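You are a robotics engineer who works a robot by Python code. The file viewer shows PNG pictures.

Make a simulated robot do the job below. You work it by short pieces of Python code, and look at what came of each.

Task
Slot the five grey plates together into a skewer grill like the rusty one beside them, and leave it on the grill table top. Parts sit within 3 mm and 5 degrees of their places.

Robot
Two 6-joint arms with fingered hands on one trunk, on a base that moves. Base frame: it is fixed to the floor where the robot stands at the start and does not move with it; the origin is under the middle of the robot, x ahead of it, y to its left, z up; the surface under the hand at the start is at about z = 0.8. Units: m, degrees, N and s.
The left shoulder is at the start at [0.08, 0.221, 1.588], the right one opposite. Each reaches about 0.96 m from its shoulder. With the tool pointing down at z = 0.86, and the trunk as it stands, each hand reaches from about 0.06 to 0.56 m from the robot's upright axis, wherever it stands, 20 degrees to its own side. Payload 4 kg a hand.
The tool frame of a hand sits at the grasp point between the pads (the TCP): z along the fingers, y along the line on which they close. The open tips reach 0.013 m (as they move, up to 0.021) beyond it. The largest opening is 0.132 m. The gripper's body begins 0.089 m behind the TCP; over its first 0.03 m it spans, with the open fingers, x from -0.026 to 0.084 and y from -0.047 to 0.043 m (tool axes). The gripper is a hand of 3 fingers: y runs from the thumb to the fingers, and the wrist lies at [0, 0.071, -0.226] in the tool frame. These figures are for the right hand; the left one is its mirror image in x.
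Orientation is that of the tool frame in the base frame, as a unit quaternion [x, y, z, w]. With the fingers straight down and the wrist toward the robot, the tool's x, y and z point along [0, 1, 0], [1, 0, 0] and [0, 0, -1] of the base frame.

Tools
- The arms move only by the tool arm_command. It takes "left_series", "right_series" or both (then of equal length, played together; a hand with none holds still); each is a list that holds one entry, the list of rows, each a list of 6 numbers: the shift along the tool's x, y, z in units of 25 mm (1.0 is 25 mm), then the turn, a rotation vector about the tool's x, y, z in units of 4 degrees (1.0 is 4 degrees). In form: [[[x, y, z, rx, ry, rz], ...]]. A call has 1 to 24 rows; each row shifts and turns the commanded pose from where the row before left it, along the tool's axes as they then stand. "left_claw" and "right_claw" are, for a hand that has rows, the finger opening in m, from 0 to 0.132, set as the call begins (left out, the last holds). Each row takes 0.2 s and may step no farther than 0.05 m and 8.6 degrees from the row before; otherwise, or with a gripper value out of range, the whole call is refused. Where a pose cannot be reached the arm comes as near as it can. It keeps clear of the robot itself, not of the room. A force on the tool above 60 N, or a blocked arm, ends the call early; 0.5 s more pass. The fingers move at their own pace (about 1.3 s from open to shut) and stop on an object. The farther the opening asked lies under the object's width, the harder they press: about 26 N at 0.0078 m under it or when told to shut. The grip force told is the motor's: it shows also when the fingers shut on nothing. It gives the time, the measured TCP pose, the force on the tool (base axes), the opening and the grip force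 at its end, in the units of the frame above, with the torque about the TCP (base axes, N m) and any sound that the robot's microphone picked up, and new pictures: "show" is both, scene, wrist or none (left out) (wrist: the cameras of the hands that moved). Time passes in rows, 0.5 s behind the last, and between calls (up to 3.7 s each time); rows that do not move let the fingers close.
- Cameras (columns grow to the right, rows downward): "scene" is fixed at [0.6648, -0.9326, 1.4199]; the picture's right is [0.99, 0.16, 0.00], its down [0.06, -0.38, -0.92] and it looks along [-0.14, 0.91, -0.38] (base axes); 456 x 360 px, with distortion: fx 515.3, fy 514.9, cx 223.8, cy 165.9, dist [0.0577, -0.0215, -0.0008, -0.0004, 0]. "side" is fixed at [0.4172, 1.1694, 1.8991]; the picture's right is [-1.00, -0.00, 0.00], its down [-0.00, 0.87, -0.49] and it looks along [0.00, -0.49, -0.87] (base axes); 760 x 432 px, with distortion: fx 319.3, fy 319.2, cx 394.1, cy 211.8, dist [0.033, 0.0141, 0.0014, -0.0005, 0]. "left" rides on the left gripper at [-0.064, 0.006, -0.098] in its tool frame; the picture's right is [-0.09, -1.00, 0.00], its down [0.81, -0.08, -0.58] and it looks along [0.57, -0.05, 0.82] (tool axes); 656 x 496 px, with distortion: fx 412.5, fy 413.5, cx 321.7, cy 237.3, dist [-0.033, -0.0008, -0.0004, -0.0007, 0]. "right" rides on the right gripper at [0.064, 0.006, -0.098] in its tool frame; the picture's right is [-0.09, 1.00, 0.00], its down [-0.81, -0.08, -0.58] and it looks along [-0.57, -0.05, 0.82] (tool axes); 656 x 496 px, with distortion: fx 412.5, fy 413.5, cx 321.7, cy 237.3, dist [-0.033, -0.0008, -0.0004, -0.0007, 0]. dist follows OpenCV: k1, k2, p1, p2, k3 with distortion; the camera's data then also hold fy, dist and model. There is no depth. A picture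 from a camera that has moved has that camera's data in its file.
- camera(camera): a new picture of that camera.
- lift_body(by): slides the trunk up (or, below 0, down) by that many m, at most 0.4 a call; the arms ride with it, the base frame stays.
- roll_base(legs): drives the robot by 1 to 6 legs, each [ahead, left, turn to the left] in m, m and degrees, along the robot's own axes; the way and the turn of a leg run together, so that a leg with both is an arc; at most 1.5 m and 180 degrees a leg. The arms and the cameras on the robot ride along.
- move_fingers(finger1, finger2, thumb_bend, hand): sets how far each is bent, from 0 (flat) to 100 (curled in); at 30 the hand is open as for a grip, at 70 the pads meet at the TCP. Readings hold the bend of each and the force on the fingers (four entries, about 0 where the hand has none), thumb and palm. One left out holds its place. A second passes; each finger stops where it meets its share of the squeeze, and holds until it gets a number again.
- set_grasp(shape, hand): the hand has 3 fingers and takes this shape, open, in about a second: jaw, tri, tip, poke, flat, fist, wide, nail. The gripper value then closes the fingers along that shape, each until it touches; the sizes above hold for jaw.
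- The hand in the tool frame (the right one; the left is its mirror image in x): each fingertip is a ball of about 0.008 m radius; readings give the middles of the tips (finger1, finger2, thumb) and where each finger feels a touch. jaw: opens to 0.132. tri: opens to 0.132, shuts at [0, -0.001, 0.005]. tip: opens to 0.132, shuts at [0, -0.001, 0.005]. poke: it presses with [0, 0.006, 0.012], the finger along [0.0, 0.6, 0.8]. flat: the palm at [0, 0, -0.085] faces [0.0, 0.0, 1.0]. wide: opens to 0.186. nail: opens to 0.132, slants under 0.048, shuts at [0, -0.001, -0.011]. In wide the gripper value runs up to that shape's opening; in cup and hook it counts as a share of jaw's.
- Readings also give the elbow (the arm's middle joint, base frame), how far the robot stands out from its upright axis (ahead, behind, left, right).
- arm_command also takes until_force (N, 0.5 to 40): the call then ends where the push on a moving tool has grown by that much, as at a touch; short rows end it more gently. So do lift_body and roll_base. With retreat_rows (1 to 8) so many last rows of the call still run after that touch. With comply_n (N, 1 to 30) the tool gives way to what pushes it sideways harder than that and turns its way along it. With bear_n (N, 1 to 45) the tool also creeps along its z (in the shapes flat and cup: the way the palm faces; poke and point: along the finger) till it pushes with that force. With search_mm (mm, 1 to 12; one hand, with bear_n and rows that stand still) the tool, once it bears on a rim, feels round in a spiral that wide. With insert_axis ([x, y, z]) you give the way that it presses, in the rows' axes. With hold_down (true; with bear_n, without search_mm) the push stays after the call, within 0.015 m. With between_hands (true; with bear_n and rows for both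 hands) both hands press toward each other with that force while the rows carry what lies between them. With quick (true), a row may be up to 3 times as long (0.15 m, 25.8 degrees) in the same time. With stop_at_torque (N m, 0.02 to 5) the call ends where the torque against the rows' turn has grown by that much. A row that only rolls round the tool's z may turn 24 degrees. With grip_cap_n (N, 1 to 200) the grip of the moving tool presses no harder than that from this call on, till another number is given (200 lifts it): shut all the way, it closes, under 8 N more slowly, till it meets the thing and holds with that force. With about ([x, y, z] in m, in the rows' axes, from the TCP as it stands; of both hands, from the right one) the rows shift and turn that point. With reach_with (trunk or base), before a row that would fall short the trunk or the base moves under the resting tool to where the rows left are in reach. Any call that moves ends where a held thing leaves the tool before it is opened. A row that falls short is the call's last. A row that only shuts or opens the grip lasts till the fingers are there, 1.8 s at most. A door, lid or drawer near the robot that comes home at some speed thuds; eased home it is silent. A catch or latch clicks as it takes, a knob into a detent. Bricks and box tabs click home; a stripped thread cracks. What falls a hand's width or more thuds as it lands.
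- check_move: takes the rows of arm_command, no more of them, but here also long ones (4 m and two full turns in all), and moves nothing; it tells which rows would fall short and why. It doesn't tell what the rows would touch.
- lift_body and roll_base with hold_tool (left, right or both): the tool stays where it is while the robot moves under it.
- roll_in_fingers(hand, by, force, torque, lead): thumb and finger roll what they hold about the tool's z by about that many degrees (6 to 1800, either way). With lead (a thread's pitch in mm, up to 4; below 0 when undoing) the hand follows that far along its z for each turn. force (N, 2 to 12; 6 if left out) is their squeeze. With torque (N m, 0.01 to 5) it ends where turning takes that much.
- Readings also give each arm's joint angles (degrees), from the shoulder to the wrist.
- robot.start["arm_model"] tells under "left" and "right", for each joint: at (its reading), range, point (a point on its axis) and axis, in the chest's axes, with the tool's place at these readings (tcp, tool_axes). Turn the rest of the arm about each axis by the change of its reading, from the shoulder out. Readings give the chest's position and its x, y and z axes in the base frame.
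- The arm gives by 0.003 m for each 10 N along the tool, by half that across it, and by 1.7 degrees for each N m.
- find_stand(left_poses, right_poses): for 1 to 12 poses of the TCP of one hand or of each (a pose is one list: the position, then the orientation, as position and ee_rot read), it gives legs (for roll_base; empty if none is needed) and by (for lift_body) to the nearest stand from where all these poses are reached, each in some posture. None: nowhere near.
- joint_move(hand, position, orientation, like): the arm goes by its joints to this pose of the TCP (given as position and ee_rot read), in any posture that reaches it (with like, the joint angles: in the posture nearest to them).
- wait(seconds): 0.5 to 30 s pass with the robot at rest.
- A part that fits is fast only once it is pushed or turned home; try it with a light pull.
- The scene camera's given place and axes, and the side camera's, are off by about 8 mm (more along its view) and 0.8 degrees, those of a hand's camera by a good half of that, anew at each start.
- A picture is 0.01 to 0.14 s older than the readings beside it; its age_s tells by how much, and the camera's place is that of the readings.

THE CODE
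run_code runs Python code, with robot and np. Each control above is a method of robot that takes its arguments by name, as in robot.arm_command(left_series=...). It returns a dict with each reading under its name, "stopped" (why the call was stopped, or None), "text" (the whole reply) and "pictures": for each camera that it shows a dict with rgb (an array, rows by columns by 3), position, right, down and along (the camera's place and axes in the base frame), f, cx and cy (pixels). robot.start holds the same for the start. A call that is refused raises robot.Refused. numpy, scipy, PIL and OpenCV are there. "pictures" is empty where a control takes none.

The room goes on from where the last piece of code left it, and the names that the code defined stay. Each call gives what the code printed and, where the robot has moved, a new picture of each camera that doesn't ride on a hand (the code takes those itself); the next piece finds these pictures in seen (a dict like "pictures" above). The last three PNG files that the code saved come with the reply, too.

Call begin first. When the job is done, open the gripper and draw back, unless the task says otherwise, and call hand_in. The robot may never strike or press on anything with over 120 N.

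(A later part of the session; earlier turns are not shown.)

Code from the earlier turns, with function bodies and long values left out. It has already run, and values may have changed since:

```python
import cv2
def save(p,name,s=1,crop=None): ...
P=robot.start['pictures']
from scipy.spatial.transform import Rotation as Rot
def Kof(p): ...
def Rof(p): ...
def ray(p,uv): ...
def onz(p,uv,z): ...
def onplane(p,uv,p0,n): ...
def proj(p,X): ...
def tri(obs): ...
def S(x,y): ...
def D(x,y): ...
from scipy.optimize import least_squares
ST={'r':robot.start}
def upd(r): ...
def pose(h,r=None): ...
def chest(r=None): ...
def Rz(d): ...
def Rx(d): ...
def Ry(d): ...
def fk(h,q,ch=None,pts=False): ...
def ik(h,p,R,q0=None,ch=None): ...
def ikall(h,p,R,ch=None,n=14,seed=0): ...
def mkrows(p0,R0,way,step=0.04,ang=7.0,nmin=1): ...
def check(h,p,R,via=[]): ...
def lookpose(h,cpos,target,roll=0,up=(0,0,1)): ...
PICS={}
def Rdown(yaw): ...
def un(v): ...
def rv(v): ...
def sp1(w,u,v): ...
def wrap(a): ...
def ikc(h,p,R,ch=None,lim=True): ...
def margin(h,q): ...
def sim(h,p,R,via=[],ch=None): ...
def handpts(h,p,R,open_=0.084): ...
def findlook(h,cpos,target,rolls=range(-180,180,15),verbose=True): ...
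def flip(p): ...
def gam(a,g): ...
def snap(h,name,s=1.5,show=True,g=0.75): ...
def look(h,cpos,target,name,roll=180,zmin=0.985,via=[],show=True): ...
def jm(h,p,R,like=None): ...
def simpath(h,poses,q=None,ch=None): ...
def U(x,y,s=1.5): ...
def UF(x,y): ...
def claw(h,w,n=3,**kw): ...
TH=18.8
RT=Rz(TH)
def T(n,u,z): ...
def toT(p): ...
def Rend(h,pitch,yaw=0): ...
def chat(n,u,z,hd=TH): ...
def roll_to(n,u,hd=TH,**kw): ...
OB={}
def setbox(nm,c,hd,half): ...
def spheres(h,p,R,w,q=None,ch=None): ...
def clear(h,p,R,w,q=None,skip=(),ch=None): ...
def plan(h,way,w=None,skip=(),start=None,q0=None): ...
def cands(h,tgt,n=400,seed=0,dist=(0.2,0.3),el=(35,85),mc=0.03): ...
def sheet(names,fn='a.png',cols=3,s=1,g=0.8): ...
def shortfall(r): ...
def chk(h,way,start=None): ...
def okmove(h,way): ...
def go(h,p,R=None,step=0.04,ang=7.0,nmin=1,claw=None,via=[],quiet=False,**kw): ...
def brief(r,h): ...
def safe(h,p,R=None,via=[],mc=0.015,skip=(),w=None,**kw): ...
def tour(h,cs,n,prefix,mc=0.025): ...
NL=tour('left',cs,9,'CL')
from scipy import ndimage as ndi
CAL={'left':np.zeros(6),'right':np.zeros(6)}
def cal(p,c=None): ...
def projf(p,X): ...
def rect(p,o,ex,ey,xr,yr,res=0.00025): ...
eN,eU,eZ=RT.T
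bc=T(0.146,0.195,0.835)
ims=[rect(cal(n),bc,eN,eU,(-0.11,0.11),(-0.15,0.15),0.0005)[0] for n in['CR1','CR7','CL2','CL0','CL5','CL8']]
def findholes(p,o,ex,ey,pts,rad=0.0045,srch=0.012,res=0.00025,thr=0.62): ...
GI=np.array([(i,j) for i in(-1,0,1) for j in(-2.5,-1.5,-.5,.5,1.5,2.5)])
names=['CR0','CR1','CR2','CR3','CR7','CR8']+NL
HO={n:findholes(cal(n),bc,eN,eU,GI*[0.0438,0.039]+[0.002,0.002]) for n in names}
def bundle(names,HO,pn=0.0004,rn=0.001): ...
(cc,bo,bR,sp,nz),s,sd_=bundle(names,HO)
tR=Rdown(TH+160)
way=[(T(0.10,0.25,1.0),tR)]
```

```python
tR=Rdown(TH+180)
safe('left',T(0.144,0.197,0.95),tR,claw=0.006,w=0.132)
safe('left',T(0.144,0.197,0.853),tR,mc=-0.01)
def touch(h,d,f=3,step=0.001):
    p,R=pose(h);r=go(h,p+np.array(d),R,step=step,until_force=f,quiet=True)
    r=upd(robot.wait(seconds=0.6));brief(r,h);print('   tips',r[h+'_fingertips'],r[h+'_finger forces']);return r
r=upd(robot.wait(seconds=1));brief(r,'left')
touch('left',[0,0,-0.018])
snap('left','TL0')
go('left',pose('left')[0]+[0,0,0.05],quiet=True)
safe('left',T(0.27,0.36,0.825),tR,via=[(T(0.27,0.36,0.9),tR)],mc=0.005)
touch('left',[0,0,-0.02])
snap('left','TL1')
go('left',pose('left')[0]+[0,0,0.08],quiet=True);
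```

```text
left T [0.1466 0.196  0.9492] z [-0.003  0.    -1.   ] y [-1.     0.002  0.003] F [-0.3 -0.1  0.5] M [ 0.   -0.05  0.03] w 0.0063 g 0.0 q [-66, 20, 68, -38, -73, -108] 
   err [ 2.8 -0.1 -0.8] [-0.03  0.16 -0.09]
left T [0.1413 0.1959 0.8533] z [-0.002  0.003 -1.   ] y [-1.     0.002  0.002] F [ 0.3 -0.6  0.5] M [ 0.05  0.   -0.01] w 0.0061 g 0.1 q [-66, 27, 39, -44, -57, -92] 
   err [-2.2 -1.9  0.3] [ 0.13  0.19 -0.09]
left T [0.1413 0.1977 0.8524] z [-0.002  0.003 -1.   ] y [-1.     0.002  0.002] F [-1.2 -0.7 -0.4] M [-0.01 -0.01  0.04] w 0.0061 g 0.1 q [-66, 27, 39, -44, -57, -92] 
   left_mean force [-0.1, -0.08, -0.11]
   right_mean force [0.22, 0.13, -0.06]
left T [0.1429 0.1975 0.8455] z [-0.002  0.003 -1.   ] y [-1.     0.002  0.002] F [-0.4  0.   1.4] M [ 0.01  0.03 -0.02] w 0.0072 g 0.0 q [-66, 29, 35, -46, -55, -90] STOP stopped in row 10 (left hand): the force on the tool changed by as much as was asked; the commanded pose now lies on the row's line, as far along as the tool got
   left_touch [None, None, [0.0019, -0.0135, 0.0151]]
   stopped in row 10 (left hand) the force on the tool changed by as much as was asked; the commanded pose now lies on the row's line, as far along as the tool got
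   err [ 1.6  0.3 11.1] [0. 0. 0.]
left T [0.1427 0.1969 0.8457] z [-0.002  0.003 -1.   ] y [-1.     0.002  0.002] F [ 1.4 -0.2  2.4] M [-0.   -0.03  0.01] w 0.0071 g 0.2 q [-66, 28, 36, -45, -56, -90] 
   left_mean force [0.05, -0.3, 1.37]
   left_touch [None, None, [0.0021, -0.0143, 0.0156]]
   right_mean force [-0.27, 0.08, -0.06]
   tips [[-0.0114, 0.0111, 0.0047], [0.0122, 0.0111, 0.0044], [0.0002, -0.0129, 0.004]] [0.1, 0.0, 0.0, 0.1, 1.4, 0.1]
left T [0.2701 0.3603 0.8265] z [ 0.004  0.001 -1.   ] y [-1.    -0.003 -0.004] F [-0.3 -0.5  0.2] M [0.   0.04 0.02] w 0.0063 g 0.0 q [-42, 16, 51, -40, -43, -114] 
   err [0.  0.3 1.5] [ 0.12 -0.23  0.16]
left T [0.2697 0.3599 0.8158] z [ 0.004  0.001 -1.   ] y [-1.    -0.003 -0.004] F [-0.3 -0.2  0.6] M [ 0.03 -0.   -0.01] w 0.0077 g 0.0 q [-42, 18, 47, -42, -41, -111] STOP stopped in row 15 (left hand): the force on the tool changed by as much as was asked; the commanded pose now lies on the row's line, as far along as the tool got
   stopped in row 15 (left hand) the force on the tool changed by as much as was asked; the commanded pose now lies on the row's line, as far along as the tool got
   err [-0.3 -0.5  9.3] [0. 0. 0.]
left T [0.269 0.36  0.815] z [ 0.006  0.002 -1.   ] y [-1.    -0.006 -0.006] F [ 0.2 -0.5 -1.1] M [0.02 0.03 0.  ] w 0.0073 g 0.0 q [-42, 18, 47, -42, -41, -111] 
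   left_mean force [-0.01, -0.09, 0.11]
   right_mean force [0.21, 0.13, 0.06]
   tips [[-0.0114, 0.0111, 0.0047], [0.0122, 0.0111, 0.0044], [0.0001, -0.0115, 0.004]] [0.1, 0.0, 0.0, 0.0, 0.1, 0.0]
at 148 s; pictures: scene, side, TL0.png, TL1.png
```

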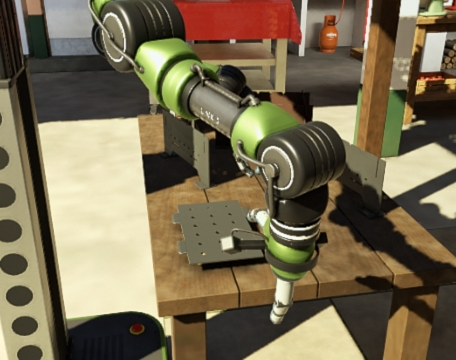

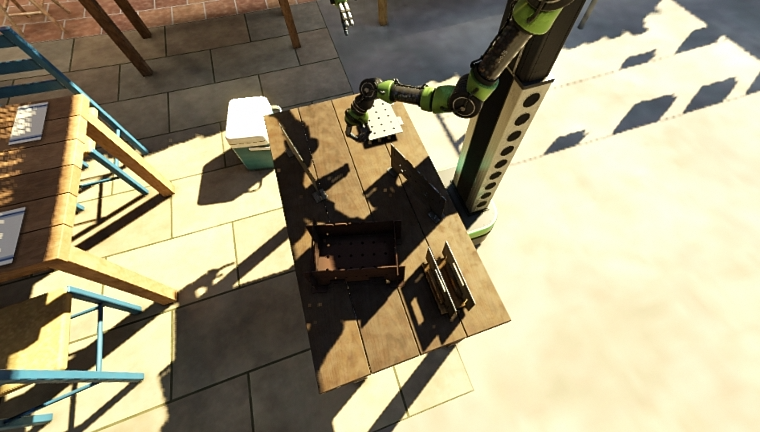

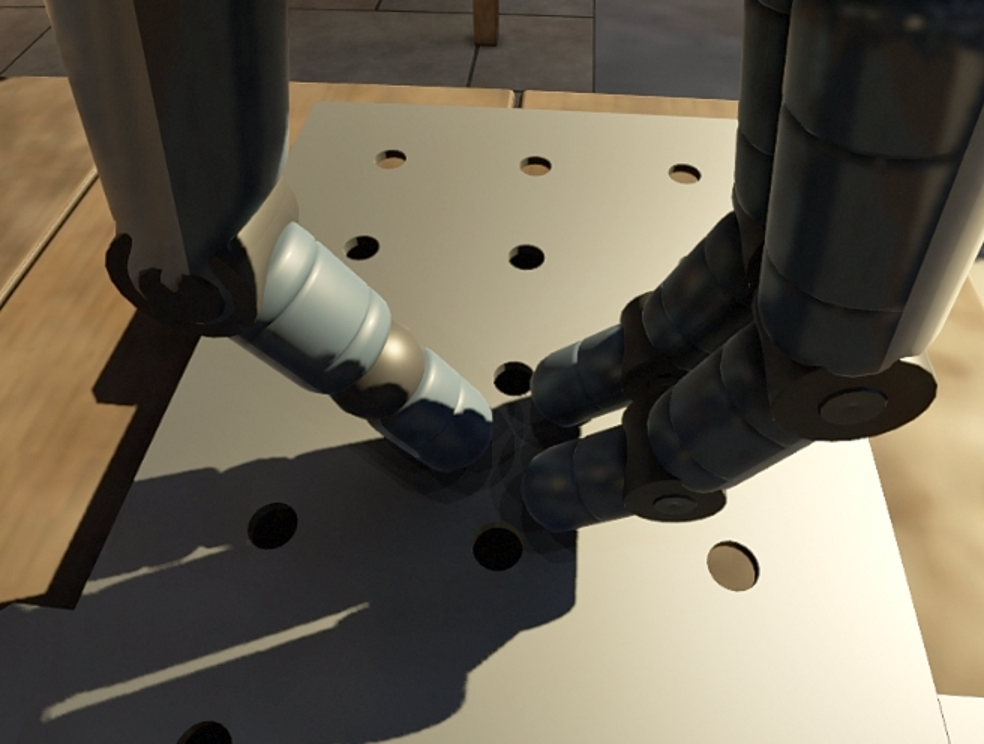

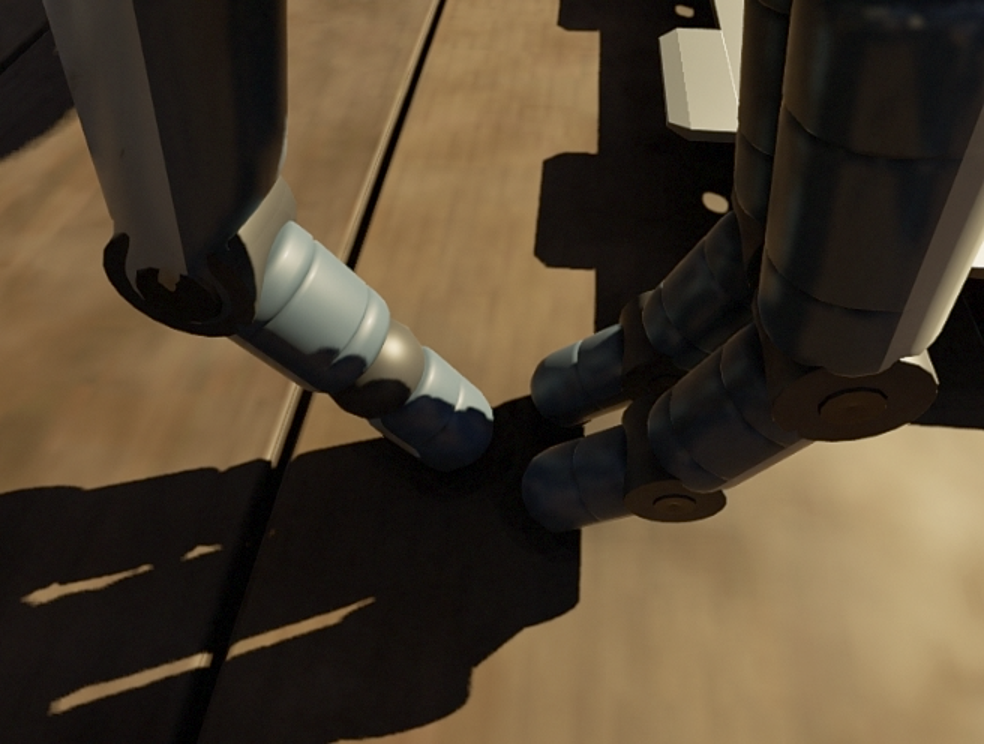

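```python
HO['TL0']=findholes(cal('TL0'),bo,bR[:,0],bR[:,1],GI*sp,srch=0.003,thr=0.7);print(list(HO['TL0']))
names=names+['TL0']
(cc,bo,bR,sp,nz),s,sd_=bundle(names,HO,pn=0.0006)
print({k:(v[:3]*1000,np.degrees(v[3:])) for k,v in cc.items()},toT(bo),Rot.from_matrix(bR).as_rotvec(degrees=True),sp,np.sqrt(np.mean(s.fun**2)));print(nz[-1])
CAL.update(cc)
setbox('table',T(0.322,0.595,0.78),TH,(0.322,0.595,0.02));setbox('base',bo-[0,0,0.015],TH,(0.095,0.131,0.016))
safe('left',T(0.27,0.40,1.06),pose('left')[1],quiet=True);claw('left',0.132,6)
def views(h,tgt,azs,els,ds,mc=0.025,rolls=range(-180,180,15)):
    out=[]
    for az in azs:
      for e in els:
        for d in ds:
          cp=tgt+d*(Rz(az)@np.array([np.cos(np.radians(e)),0,np.sin(np.radians(e))]))
          for ro in rolls:
            p,R=lookpose(h,cp,tgt,ro)
            s=[q for q in ikc(h,p,R) if q[5]<-12 and margin(h,q)>4]
            if s and clear(h,p,R,0.132,s[0])[0]>mc: out.append((p,R,s[0],(az,e,ro,d)))
    return out
def bestview(h,tgt,azs,els,ds,name,mc=0.02,key=None,show=True,up=0.0,**kw):
    vs=views(h,np.array(tgt,float),azs,els,ds,mc,**kw);p0,R0=pose(h)
    key=key or (lambda v: min(abs(v[3][2]),180-abs(v[3][2]))+0.3*np.degrees(Rot.from_matrix(v[1]@R0.T).magnitude()))
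    for p,R,q,inf in sorted(vs,key=key)[:40]:
        zt=max(p[2],p0[2],1.05)
        for via in([],[(np.r_[p0[:2],zt],R0),(np.r_[p[:2],zt],R)]):
            mm,j,cl,_=plan(h,via+[(p,R)])
            if mm>2 and j<20 and cl[0]>min(mc,clear(h,p0,R0,ST['r'][h+'_grip_width'])[0]-0.001) and okmove(h,via+[(p,R)])[0]:
                r=go(h,p,R,via=via,quiet=True)
                if r['stopped']: return None
                upd(robot.wait(seconds=0.5));print(name,inf);return snap(h,name,show=show)
    print(name,'no view among',len(vs))
bestview('left',[0.3376,0.4666,0.875],[37],[25,35],[0.27],'A1')
bestview('left',[0.78,0.396,0.875],[211],[25,35],[0.27],'B1');
```

```text
[0, 3, 6, 7, 8, 9, 12, 13, 15]
{'left': (array([ 0.8042,  2.0321, -1.7808]), array([-0.0349,  0.652 ,  0.1472])), 'right': (array([ 1.4719, -3.7095, -2.6978]), array([ 0.1037, -0.0798,  0.0529]))} [0.1441 0.1972 0.8304] [ 0.0042 -0.0033 18.8915] [0.045 0.04 ] 0.6875849361478193
[-0.     -0.0002 -0.0004  0.0001 -0.0005  0.0007]
A1 (37, 35, 75, 0.27)
B1 (211, 35, -180, 0.27)
at 160 s; pictures: scene, side, A1.png, B1.png
```

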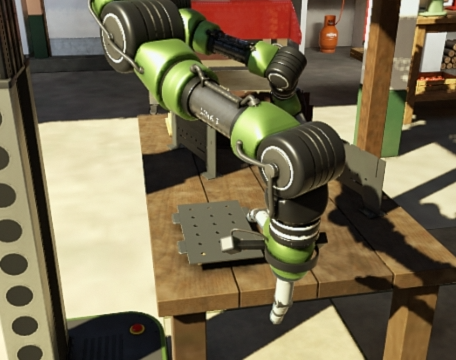

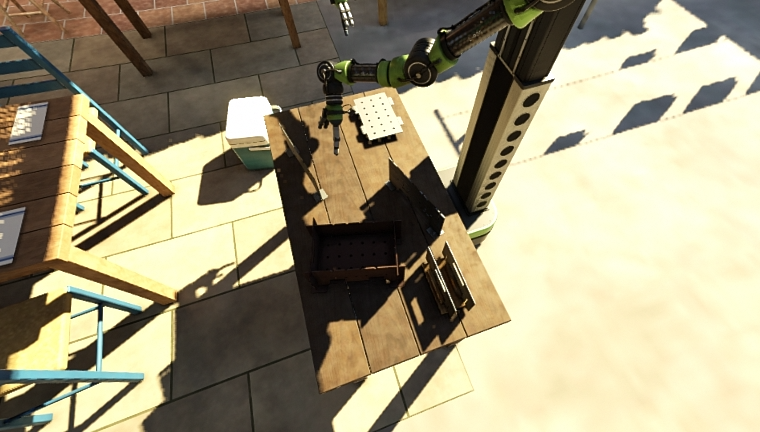

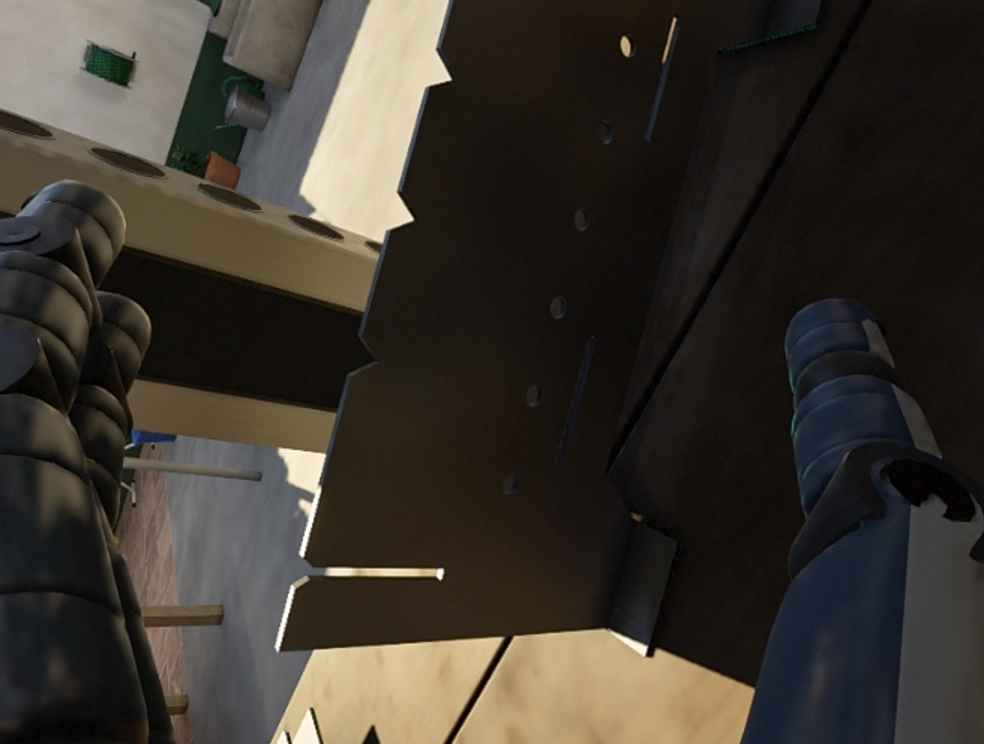

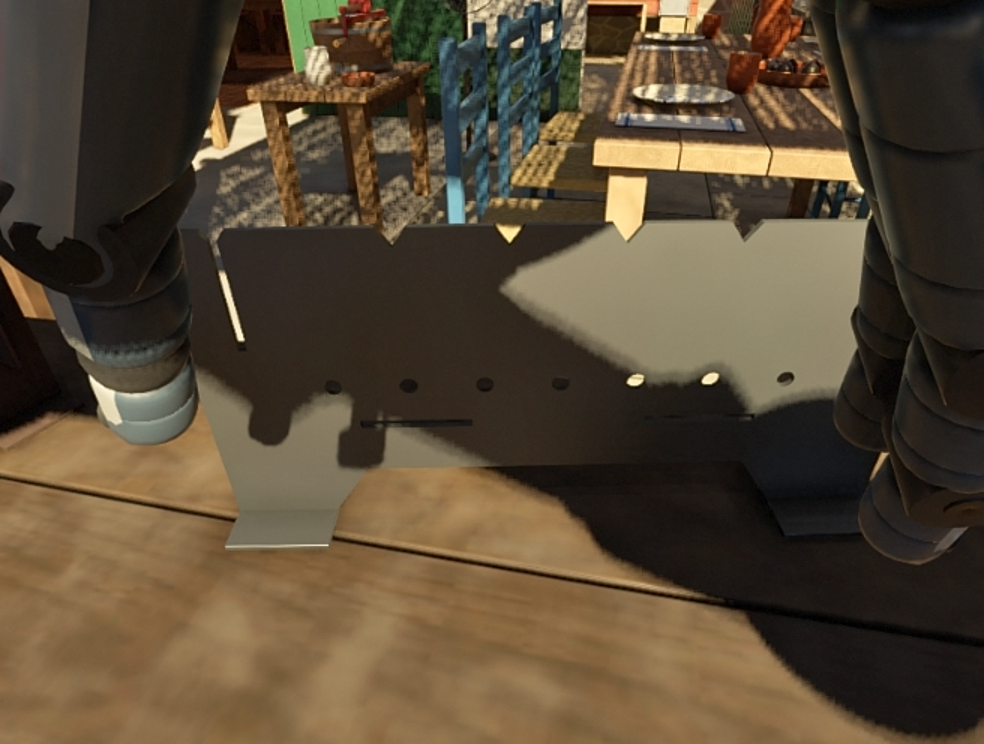

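```python
L4=cal('L4');A1=cal('A1');B1=cal('B1')
hl=[(342,464),(405,468),(471,472),(538,476),(607,480),(677,484),(748,488)];ha=[(510,484),(533,396),(558,307),(581,219),(605,131),(626,46)]
Xs=[]
for a,b in zip(hl,ha):
    X,e=tri([(L4,U(*a)),(A1,U(*b))]);Xs.append(X);print(toT(X),e)
Xs=np.array(Xs);print(np.linalg.norm(np.diff(Xs,axis=0),axis=1))
dA=un(np.r_[(Xs[-1]-Xs[0])[:2],0]);cA=Xs.mean(0)+dA*0.5*np.linalg.norm(Xs[-1]-Xs[0])/5;print(toT(cA),np.degrees(np.arctan2(dA[1],dA[0])))
nA=np.cross(eZ,dA)
def grid(im,xs,ys,step=0.01,col=(0,255,255),lab=0.02):
    im=np.ascontiguousarray(im);res=xs[1]-xs[0]
    for x in np.arange(np.ceil(xs[0]/step),np.floor(xs[-1]/step)+1)*step:
        c=int(round((x-xs[0])/res));big=abs(x/lab-round(x/lab))<1e-6;cv2.line(im,(c,0),(c,12 if big else 6),col,1)
        if big: cv2.putText(im,'%d'%round(x*1000),(c-12,26),0,0.4,col,1)
    for y in np.arange(np.ceil(ys[-1]/step),np.floor(ys[0]/step)+1)*step:
        c=int(round((ys[0]-y)/res));big=abs(y/lab-round(y/lab))<1e-6;cv2.line(im,(0,c),(12 if big else 6,c),col,1)
        if big: cv2.putText(im,'%d'%round(y*1000),(14,c+4),0,0.4,col,1)
    return im
im,xs,ys=rect(L4,np.r_[cA[:2],0.8]-nA*0.0012,dA,eZ,(-0.175,0.175),(-0.01,0.165));save(grid(gam(im,0.6),xs,ys),'a.png')
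a=onz(B1,U(240,509),0.8025);b=onz(B1,U(860,499),0.8025);dB=un(b-a);nB=np.cross(eZ,dB);print(np.degrees(np.arctan2(dB[1],dB[0])))
cB=onplane(B1,U(560,383),a,nB);print(toT(cB),[((onplane(B1,U(*uv),a,nB)-cB)@dB).round(4) for uv in[(333,386),(785,378)]])
im,xs,ys=rect(B1,np.r_[cB[:2],0.8],dB,eZ,(-0.175,0.175),(-0.01,0.165));save(grid(gam(im,0.6),xs,ys),'b.png')
im,xs,ys=rect(cal('CL2'),bo,-bR[:,1],bR[:,0],(-0.15,0.15),(-0.11,0.11));save(grid(im,xs,ys),'c.png')
```

```text
[0.128  0.6481 0.8831] [0.0779, 0.0779]
[0.1258 0.6533 0.862 ] [0.0451, 0.0451]
[0.1282 0.6585 0.8512] [0.008, 0.008]
[0.1349 0.6602 0.8554] [0.029, 0.029]
[0.1453 0.6572 0.8718] [0.0631, 0.0631]
[0.1566 0.6494 0.8951] [0.0913, 0.0913]
[0.0218 0.0122 0.008  0.0196 0.027 ]
[0.1396 0.6546 0.8698] 21.331163804650835
-57.91151121594208
[0.5233 0.3857 0.8785] [np.float64(-0.1004), np.float64(0.1004)]
at 160 s; pictures: a.png, b.png, c.png
```

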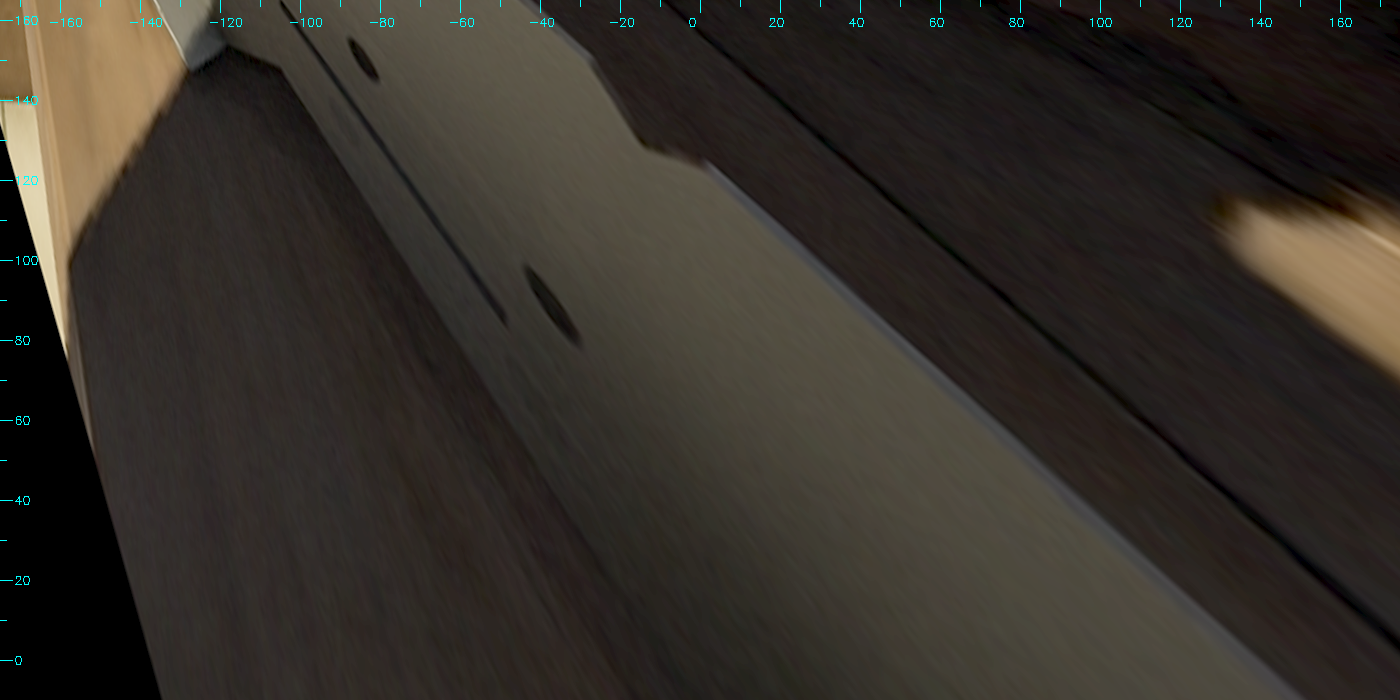

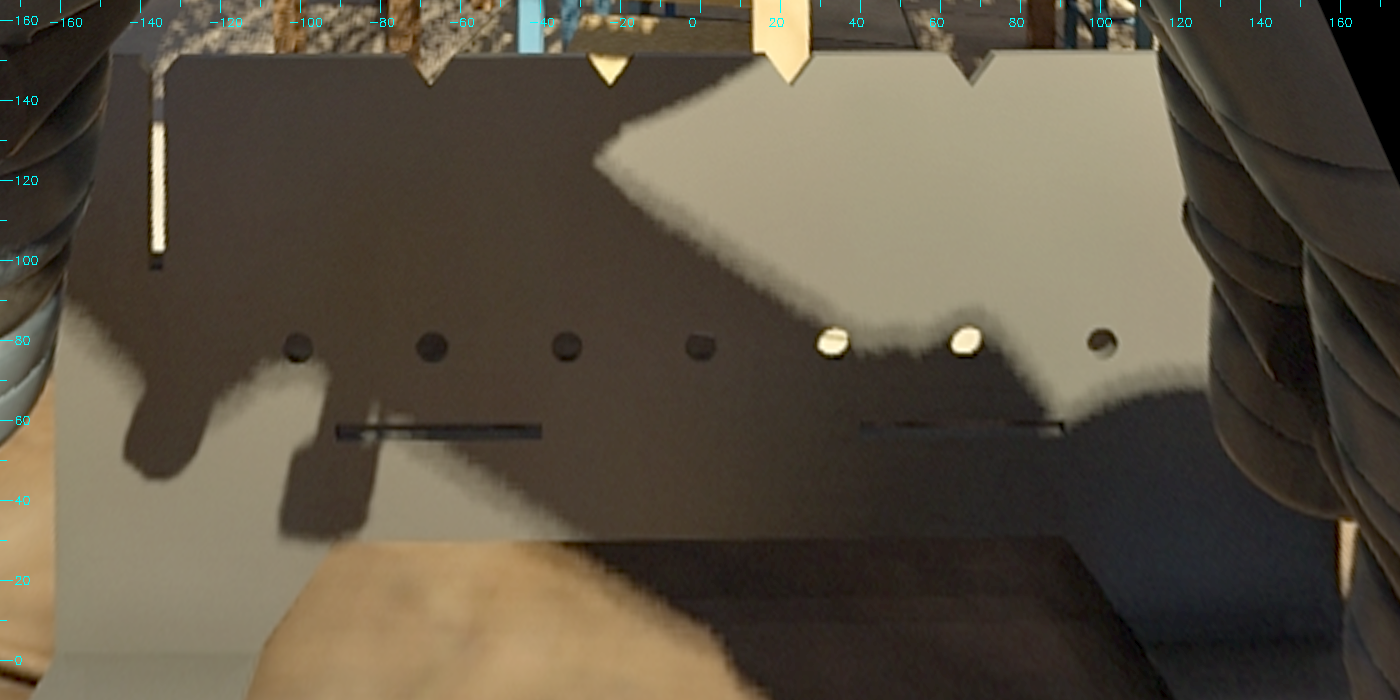

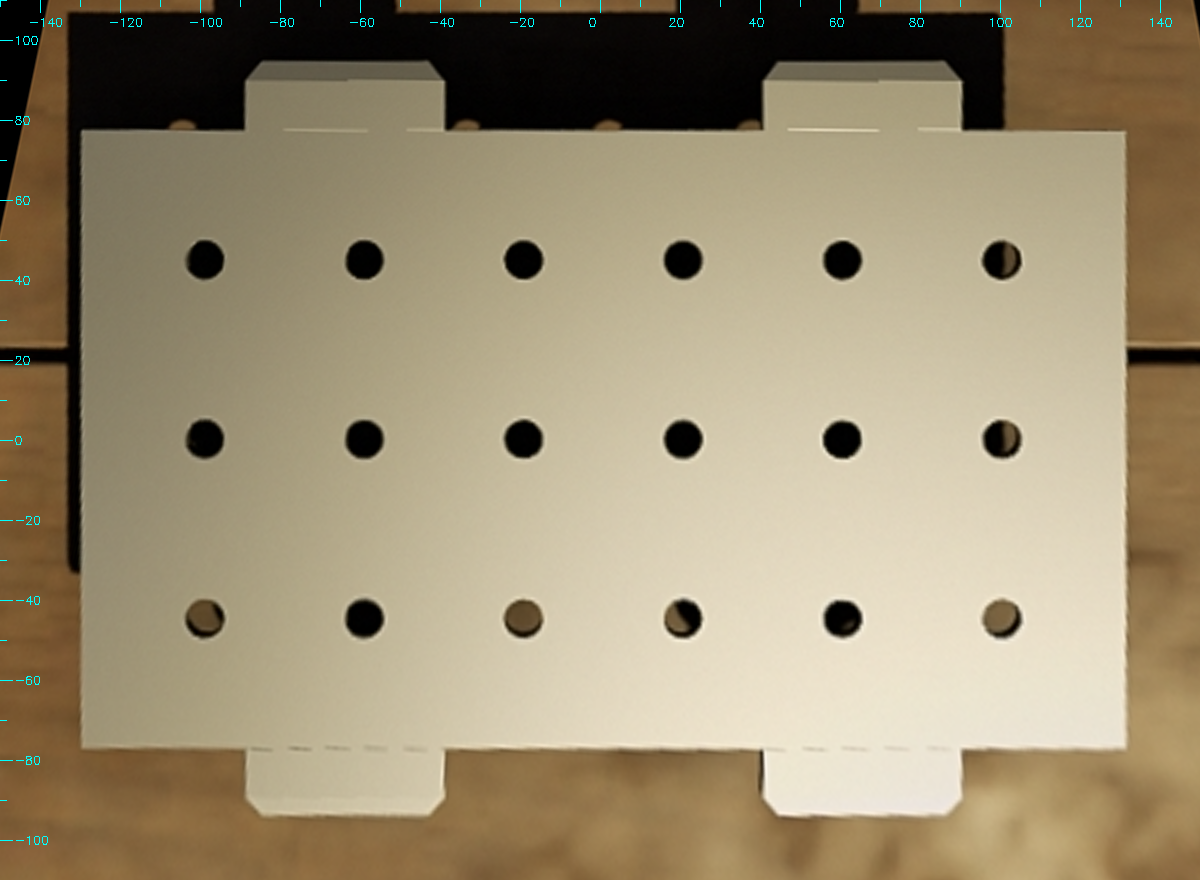

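```python
for a,b in zip(hl[::-1],ha):
    X,e=tri([(L4,U(*a)),(A1,U(*b))]);print(toT(X),e)
print('L4 holes',[toT(onz(L4,U(*a),0.8785)).round(4) for a in hl])
print('A1 holes',[toT(onz(A1,U(*a),0.8785)).round(4) for a in ha])
sheet([gam(P['side']['rgb'][70:330,290:510],0.6),gam(seen['side']['rgb'][70:330,290:510],0.6)],'a.png',2,3,g=1)
sheet([gam(P['scene']['rgb'][70:230,130:290],0.6),gam(seen['scene']['rgb'][70:230,130:290],0.6)],'b.png',2,4,g=1)
print(toT(PICS['A1']['tool'][0]),RT.T@PICS['A1']['tool'][1],toT(PICS['B1']['tool'][0]),RT.T@PICS['B1']['tool'][1],OB['A'],toT(OB['A'][0]))
```

```text
[0.1581 0.5503 0.8542] [0.0247, 0.0247]
[0.1494 0.5871 0.855 ] [0.0268, 0.0268]
[0.1421 0.624  0.8551] [0.0285, 0.0285]
[0.1349 0.6602 0.8554] [0.029, 0.029]
[0.1275 0.696  0.8553] [0.0291, 0.0291]
[0.1187 0.731  0.8554] [0.0279, 0.0279]
L4 holes [array([0.0882, 0.7183, 0.8785]), array([0.0984, 0.6873, 0.8785]), array([0.109 , 0.6556, 0.8785]), array([0.1194, 0.6242, 0.8785]), array([0.1299, 0.5926, 0.8785]), array([0.1405, 0.561 , 0.8785]), array([0.1509, 0.5296, 0.8785])]
A1 holes [array([0.1837, 0.5929, 0.8785]), array([0.1731, 0.6244, 0.8785]), array([0.1633, 0.6567, 0.8785]), array([0.1527, 0.6883, 0.8785]), array([0.1427, 0.7203, 0.8785]), array([0.1318, 0.7514, 0.8785])]
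[0.2366 0.6607 0.9621] [[-0.124  -0.4339 -0.8924]
 [-0.8959 -0.3377  0.2887]
 [-0.4266  0.8353 -0.3469]] [0.3892 0.3805 0.9602] [[ 0.9355  0.1207  0.3321]
 [ 0.104  -0.9923  0.0677]
 [ 0.3377 -0.0288 -0.9408]] (array([0.3376, 0.4666, 0.877 ]), array([[ 0.7944, -0.6074,  0.    ],
       [ 0.6074,  0.7944,  0.    ],
       [ 0.    ,  0.    ,  1.    ]]), array([0.003, 0.158, 0.076])) [0.1193 0.6174 0.877 ]
at 160 s; pictures: a.png, b.png
```

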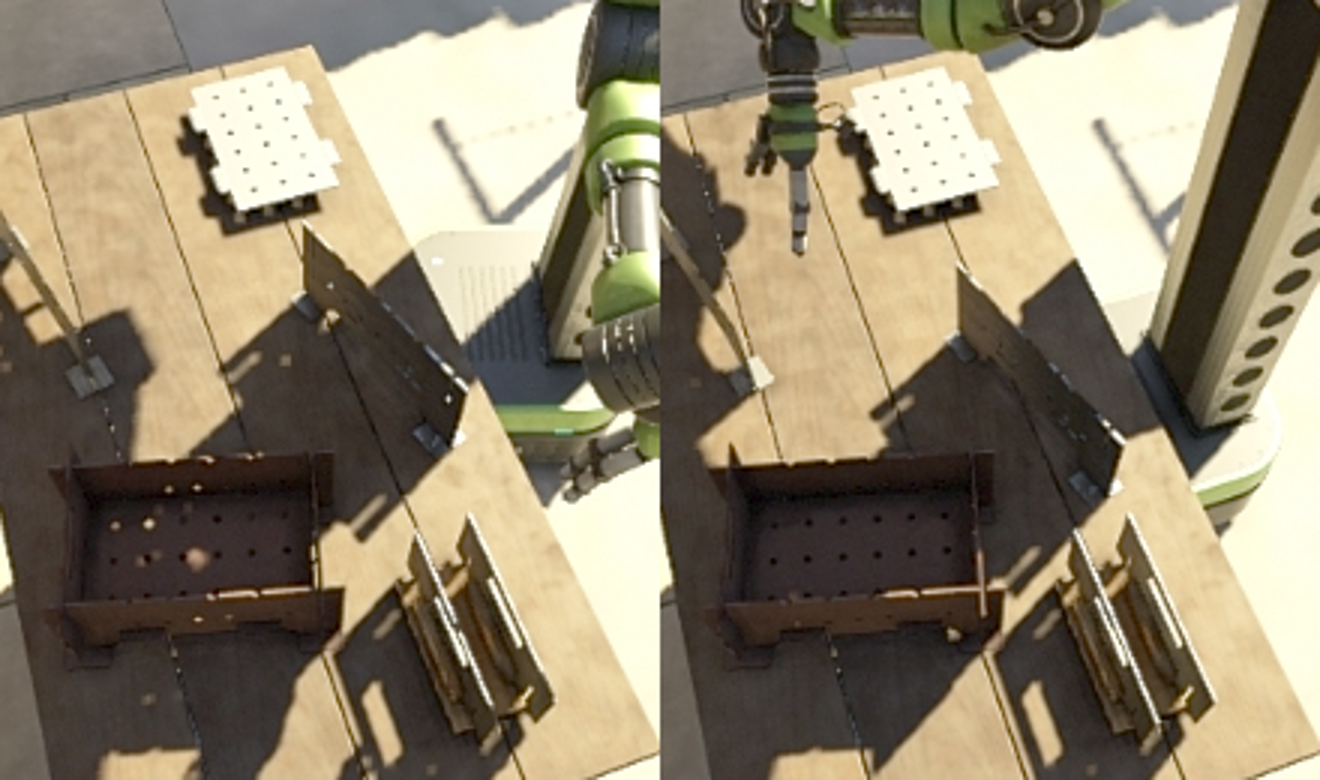

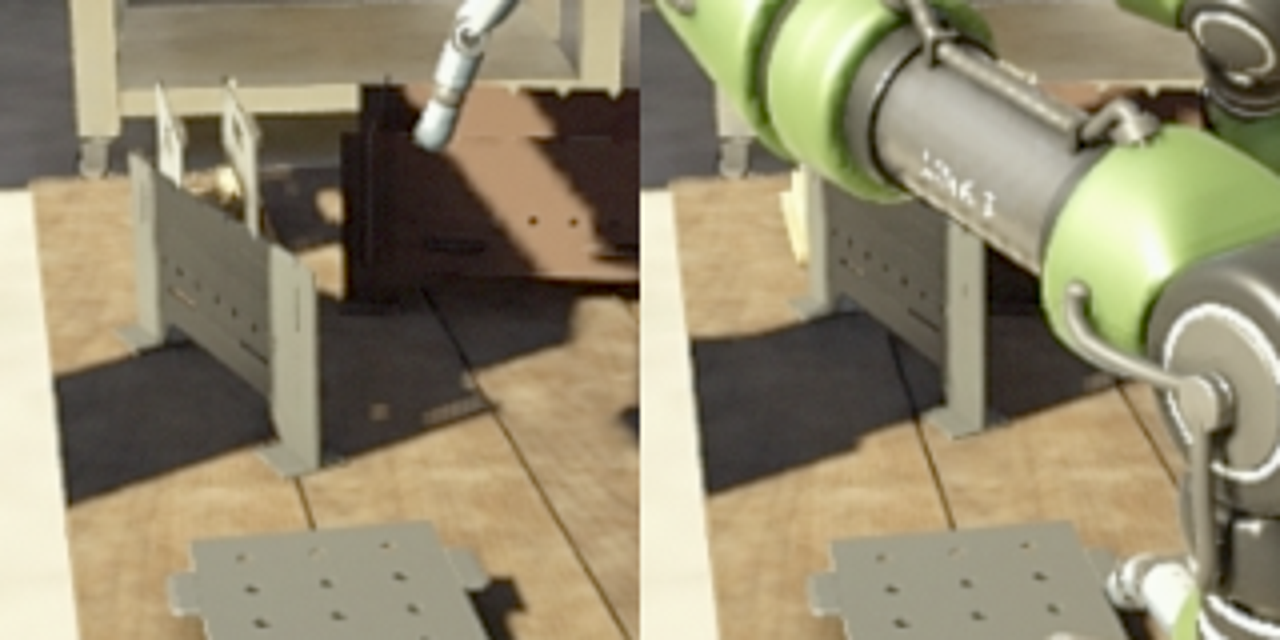

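```python
G=dict(t=0.0025,L=0.160,H=0.150,hz=0.078,hs=0.0333,hr=0.0037,sx=0.065,sl=0.051,sz=0.057,sh=0.0036,vx=0.135,vw=0.0036,vz=0.0975,az=0.0295,ax=0.091,fx=0.115,fw=0.0225,ft=0.0025)
def seg(a,b,ds=0.004,trim=0.0015):
    a=np.array(a,float);b=np.array(b,float);l=np.linalg.norm(b-a);return a,b
def samp(segs,counts=None,ds=0.004):
    X=[];Tn=[];cn=[];ids=[]
    for i,(a,b) in enumerate(segs):
        a=np.array(a,float);b=np.array(b,float);l=np.linalg.norm(b-a);n=counts[i] if counts else max(1,int(l/ds));cn.append(n)
        t=(np.arange(n)+0.5)/n;X.append(a+t[:,None]*(b-a));Tn.append(np.tile((b-a)/l,(n,1)));ids+=[i]*n
    return np.vstack(X),np.vstack(Tn),cn
def platesegs(poly,cam,t,front=False):
    # poly: list of (p,q) in (x,z), material to the left of p->q ; plate normal is y
    s=np.sign(cam[1]);out=[]
    for p,q in poly:
        d=np.array(q)-np.array(p);m=np.array([d[1],-d[0]]);mid=(np.array(p)+np.array(q))/2
        vis=(m@(cam[[0,2]]-mid))>0;y=(-s if (vis and not front) else s)*t/2
        out.append(((p[0],y,p[1]),(q[0],y,q[1])))
    return out
def chain(P_): return list(zip(P_[:-1],P_[1:]))
def circ(x,z,r,n=10): return chain([(x+r*np.cos(-a),z+r*np.sin(-a)) for a in np.linspace(0,2*np.pi,n+1)])
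def side_model(g,cam):
    L,H=g['L'],g['H'];o=[];f=[]
    o+=[((L,0.005),(L,H)),((-L,H),(-L,0.005)),((-g['ax'],g['az']),(g['ax'],g['az']))]
    xs=[L,g['vx']+0.006,g['vx']-0.006,0.074,0.061,0.029,0.016,-0.016,-0.029,-0.061,-0.074,-g['vx']+0.006,-g['vx']-0.006,-L]
    o+=[((xs[i],H),(xs[i+1],H)) for i in range(0,14,2)]
    for s in(-1,1):
        x0,x1=s*g['sx']-g['sl']/2,s*g['sx']+g['sl']/2;z0,z1=g['sz']-g['sh']/2,g['sz']+g['sh']/2
        f+=chain([(x0,z0),(x0,z1),(x1,z1),(x1,z0),(x0,z0)])
        x0,x1=s*g['vx']-g['vw']/2,s*g['vx']+g['vw']/2
        o+=[((x1,H-0.006),(x1,g['vz']+0.003)),((x0,g['vz']+0.003),(x0,H-0.006))]
    for i in range(-3,4): f+=circ(i*g['hs'],g['hz'],g['hr']*1.05)
    S_=platesegs(o,cam,g['t'])+platesegs(f,cam,g['t'],True)
    sy=np.sign(cam[1])
    for s in(-1,1):
        a,b=s*g['fx'],s*L;w=g['fw']
        S_.append(((a,sy*w,0 if abs(cam[1])>w else g['ft']),(b,sy*w,0 if abs(cam[1])>w else g['ft'])))
        S_.append(((a,sy*0.003,0 if s*cam[0]<g['fx'] else g['ft']),(a,sy*w,0 if s*cam[0]<g['fx'] else g['ft'])))
        S_.append(((b,sy*0.003,0 if s*cam[0]>L else g['ft']),(b,sy*w,0 if s*cam[0]>L else g['ft'])))
    return S_
def sideframe(n,u,hd,z=0.8,tilt=0,roll=0):
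    B=RT@Rz(hd)@np.array([[0,1,0],[-1,0,0],[0,0,1.]])@Rx(tilt)@Ry(roll)   # x along -u, y along +n
    return T(n,u,z),B
def handmask(p,w,dil=10):
    h=p['hand'];H,W=p['rgb'].shape[:2];m=np.zeros((H,W),np.uint8);pc=cal(p)
    X,rad=spheres(h,*p['tool'],w)
    for ch_ in([0,1,2,3],[4,5,6,7],[8,9,10,11]):
        for a,b in zip(ch_[:-1],ch_[1:]):
            for t in np.linspace(0,1,8):
                x=X[a]*(1-t)+X[b]*t;r=rad[a]*(1-t)+rad[b]*t;d=(x-pc['position'])@pc['along']
                if d>0.015:
                    uv=projf(pc,x);cv2.circle(m,(int(uv[0]),int(uv[1])),int(412*r/d*1.15+dil),1,-1)
    return m>0
def prep(name,w=0.132):
    p=PICS[name];w=p.get('w',w)
    if 'lg' not in p: p['lg']=cv2.GaussianBlur(np.log(p['rgb'].astype(np.float32)+14),(0,0),0.6)
    if 'mask' not in p: p['mask']=handmask(p,w) if 'hand' in p else np.zeros(p['rgb'].shape[:2],bool)
    return p
def edges(name,pc,X,Tn,s,minm=0.025):
    p=prep(name);uv=projf(pc,X);t=projf(pc,X+Tn*0.001)-uv;t/=np.linalg.norm(t,axis=1,keepdims=True)+1e-9;nn=np.c_[-t[:,1],t[:,0]]
    H,W=p['mask'].shape;ok=(uv[:,0]>s+2)&(uv[:,0]<W-s-3)&(uv[:,1]>s+2)&(uv[:,1]<H-s-3)&((X-pc['position'])@pc['along']>0.02)
    ok[ok]&=~p['mask'][uv[ok,1].astype(int),uv[ok,0].astype(int)]
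    ds=np.arange(-s-0.5,s+0.51,0.25);pr=0
    for k in(-1,0,1):
        Q=(uv[:,None]+ds[None,:,None]*nn[:,None]+k*t[:,None]).astype(np.float32)
        pr=pr+cv2.remap(p['lg'],Q[...,0],Q[...,1],cv2.INTER_CUBIC,borderMode=cv2.BORDER_REPLICATE)/3
    g=np.linalg.norm(pr[:,4:]-pr[:,:-4],axis=2)/1.73;d2=ds[2:-2]
    k=(g*np.exp(-0.5*(d2/(s*0.9))**2)).argmax(1);i=np.arange(len(k))
    for it in range(4):
        kp=np.clip(k+1,0,len(d2)-1);km=np.clip(k-1,0,len(d2)-1);k=np.where(g[i,kp]>g[i,k],kp,np.where(g[i,km]>g[i,k],km,k))
    ok&=(g[i,k]>minm)&(k>0)&(k<len(d2)-1)
    return uv+d2[k][:,None]*nn,nn,ok
def fit(names,model,x0,sig,srch=(8,5,3,2,2),pn=0.0005,rn=0.0007,ds=0.003,occ=None,verbose=True):
    # model(x,campos)->(origin,R,segs)
    x0=np.array(x0,float);sig=np.array(sig,float);k=len(x0);x=np.r_[x0,np.zeros(6*len(names))]
    def pts(x,nm,pc,cn=None,cp=None):
        o,B,sg=model(x,cp);X,Tn,cn=samp(sg,cn,ds);return o+X@B.T,Tn@B.T,cn
    def camn(x,i): 
        p=PICS[names[i]];return cal(p,CAL[p['hand']]+x[k+6*i:k+6*i+6]) if 'hand' in p else p
    for s in srch:
        M=[]
        for i,nm in enumerate(names):
            pc=camn(x,i);X,Tn,cn=pts(x[:k],nm,pc,None,pc['position']);e,nn,ok=edges(nm,pc,X,Tn,s)
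            if occ: ok&=~occ(pc['position'],X)
            M.append((cn,e[ok],nn[ok],ok,pc['position']))
        def f(x):
            r=[]
            for i,nm in enumerate(names):
                cn,e,nn,ok,cp=M[i];pc=camn(x,i);X,_,_=pts(x[:k],nm,pc,cn,cp)
                d=((projf(pc,X[ok])-e)*nn).sum(1);c=max(0.5,s/4);r.append(np.sign(d)*np.sqrt(np.log1p((d/c)**2))*c/0.8)
            r.append((x[:k]-x0)/sig);r.append((x[k:].reshape(-1,6)/np.r_[[pn]*3,[rn]*3]).ravel());return np.concatenate(r)
        so=least_squares(f,x,x_scale=np.r_[sig,np.tile([pn]*3+[rn]*3,len(names))],max_nfev=8);x=so.x
    sdv=np.sqrt(np.diag(np.linalg.inv(so.jac.T@so.jac)))[:k]
    FIT.clear();FIT.update({nm:camn(x,i) for i,nm in enumerate(names)})
    if verbose: print('fit',x[:k].round(4),'sd',sdv.round(4),'n',[int(m[3].sum()) for m in M],'rms',np.sqrt(np.mean(so.fun**2)).round(2))
    return x[:k]
FIT={}
def overlay(name,items,fn=None,s=2,crop=None,g=0.65,pc=None):
    pc=pc or FIT.get(name) or cal(name);im=cv2.resize(gam(PICS[name]['rgb'],g),None,fx=s,fy=s,interpolation=cv2.INTER_CUBIC)
    for (model,x),col in zip(items,[(0,255,0),(255,0,255),(0,200,255),(255,255,0),(255,80,0)]):
        o,B,sg=model(x,pc['position']);X,_,_=samp(sg,None,0.003);X=o+X@B.T;X=X[(X-pc['position'])@pc['along']>0.02];uv=(projf(pc,X)+0.5)*s-0.5
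        for a in uv:
            if np.abs(a).max()<1e4: cv2.circle(im,(int(a[0]*16),int(a[1]*16)),14,col,-1,cv2.LINE_AA,4)
    if crop: im=im[int(crop[1]*s):int(crop[3]*s),int(crop[0]*s):int(crop[2]*s)]
    if fn: save(im,fn)
    return im
def mside(x,cp):
    o,B=sideframe(*x);return o,B,side_model(G,(cp-o)@B)
xB=fit(['B1'],mside,[0.5245,0.3857,13.3],[0.01,0.01,3]);overlay('B1',[(mside,xB)],'a.png')
xA0=fit(['L4'],mside,[0.1206,0.6246,18.4],[0.01,0.01,3]);overlay('L4',[(mside,xA0)],'b.png')
xA=fit(['A1'],mside,[0.1515,0.688,18.2],[0.01,0.01,3]);overlay('A1',[(mside,xA)],'c.png');
```

```text
fit [ 0.5235  0.3858 13.9231] sd [0.0006 0.0005 0.0849] n [313] rms 0.52
fit [ 0.1213  0.625  18.2717] sd [0.0005 0.0006 0.0573] n [361] rms 0.39
fit [ 0.1502  0.6873 18.0763] sd [0.0005 0.0005 0.0718] n [321] rms 0.54
at 160 s; pictures: a.png, b.png, c.png
```

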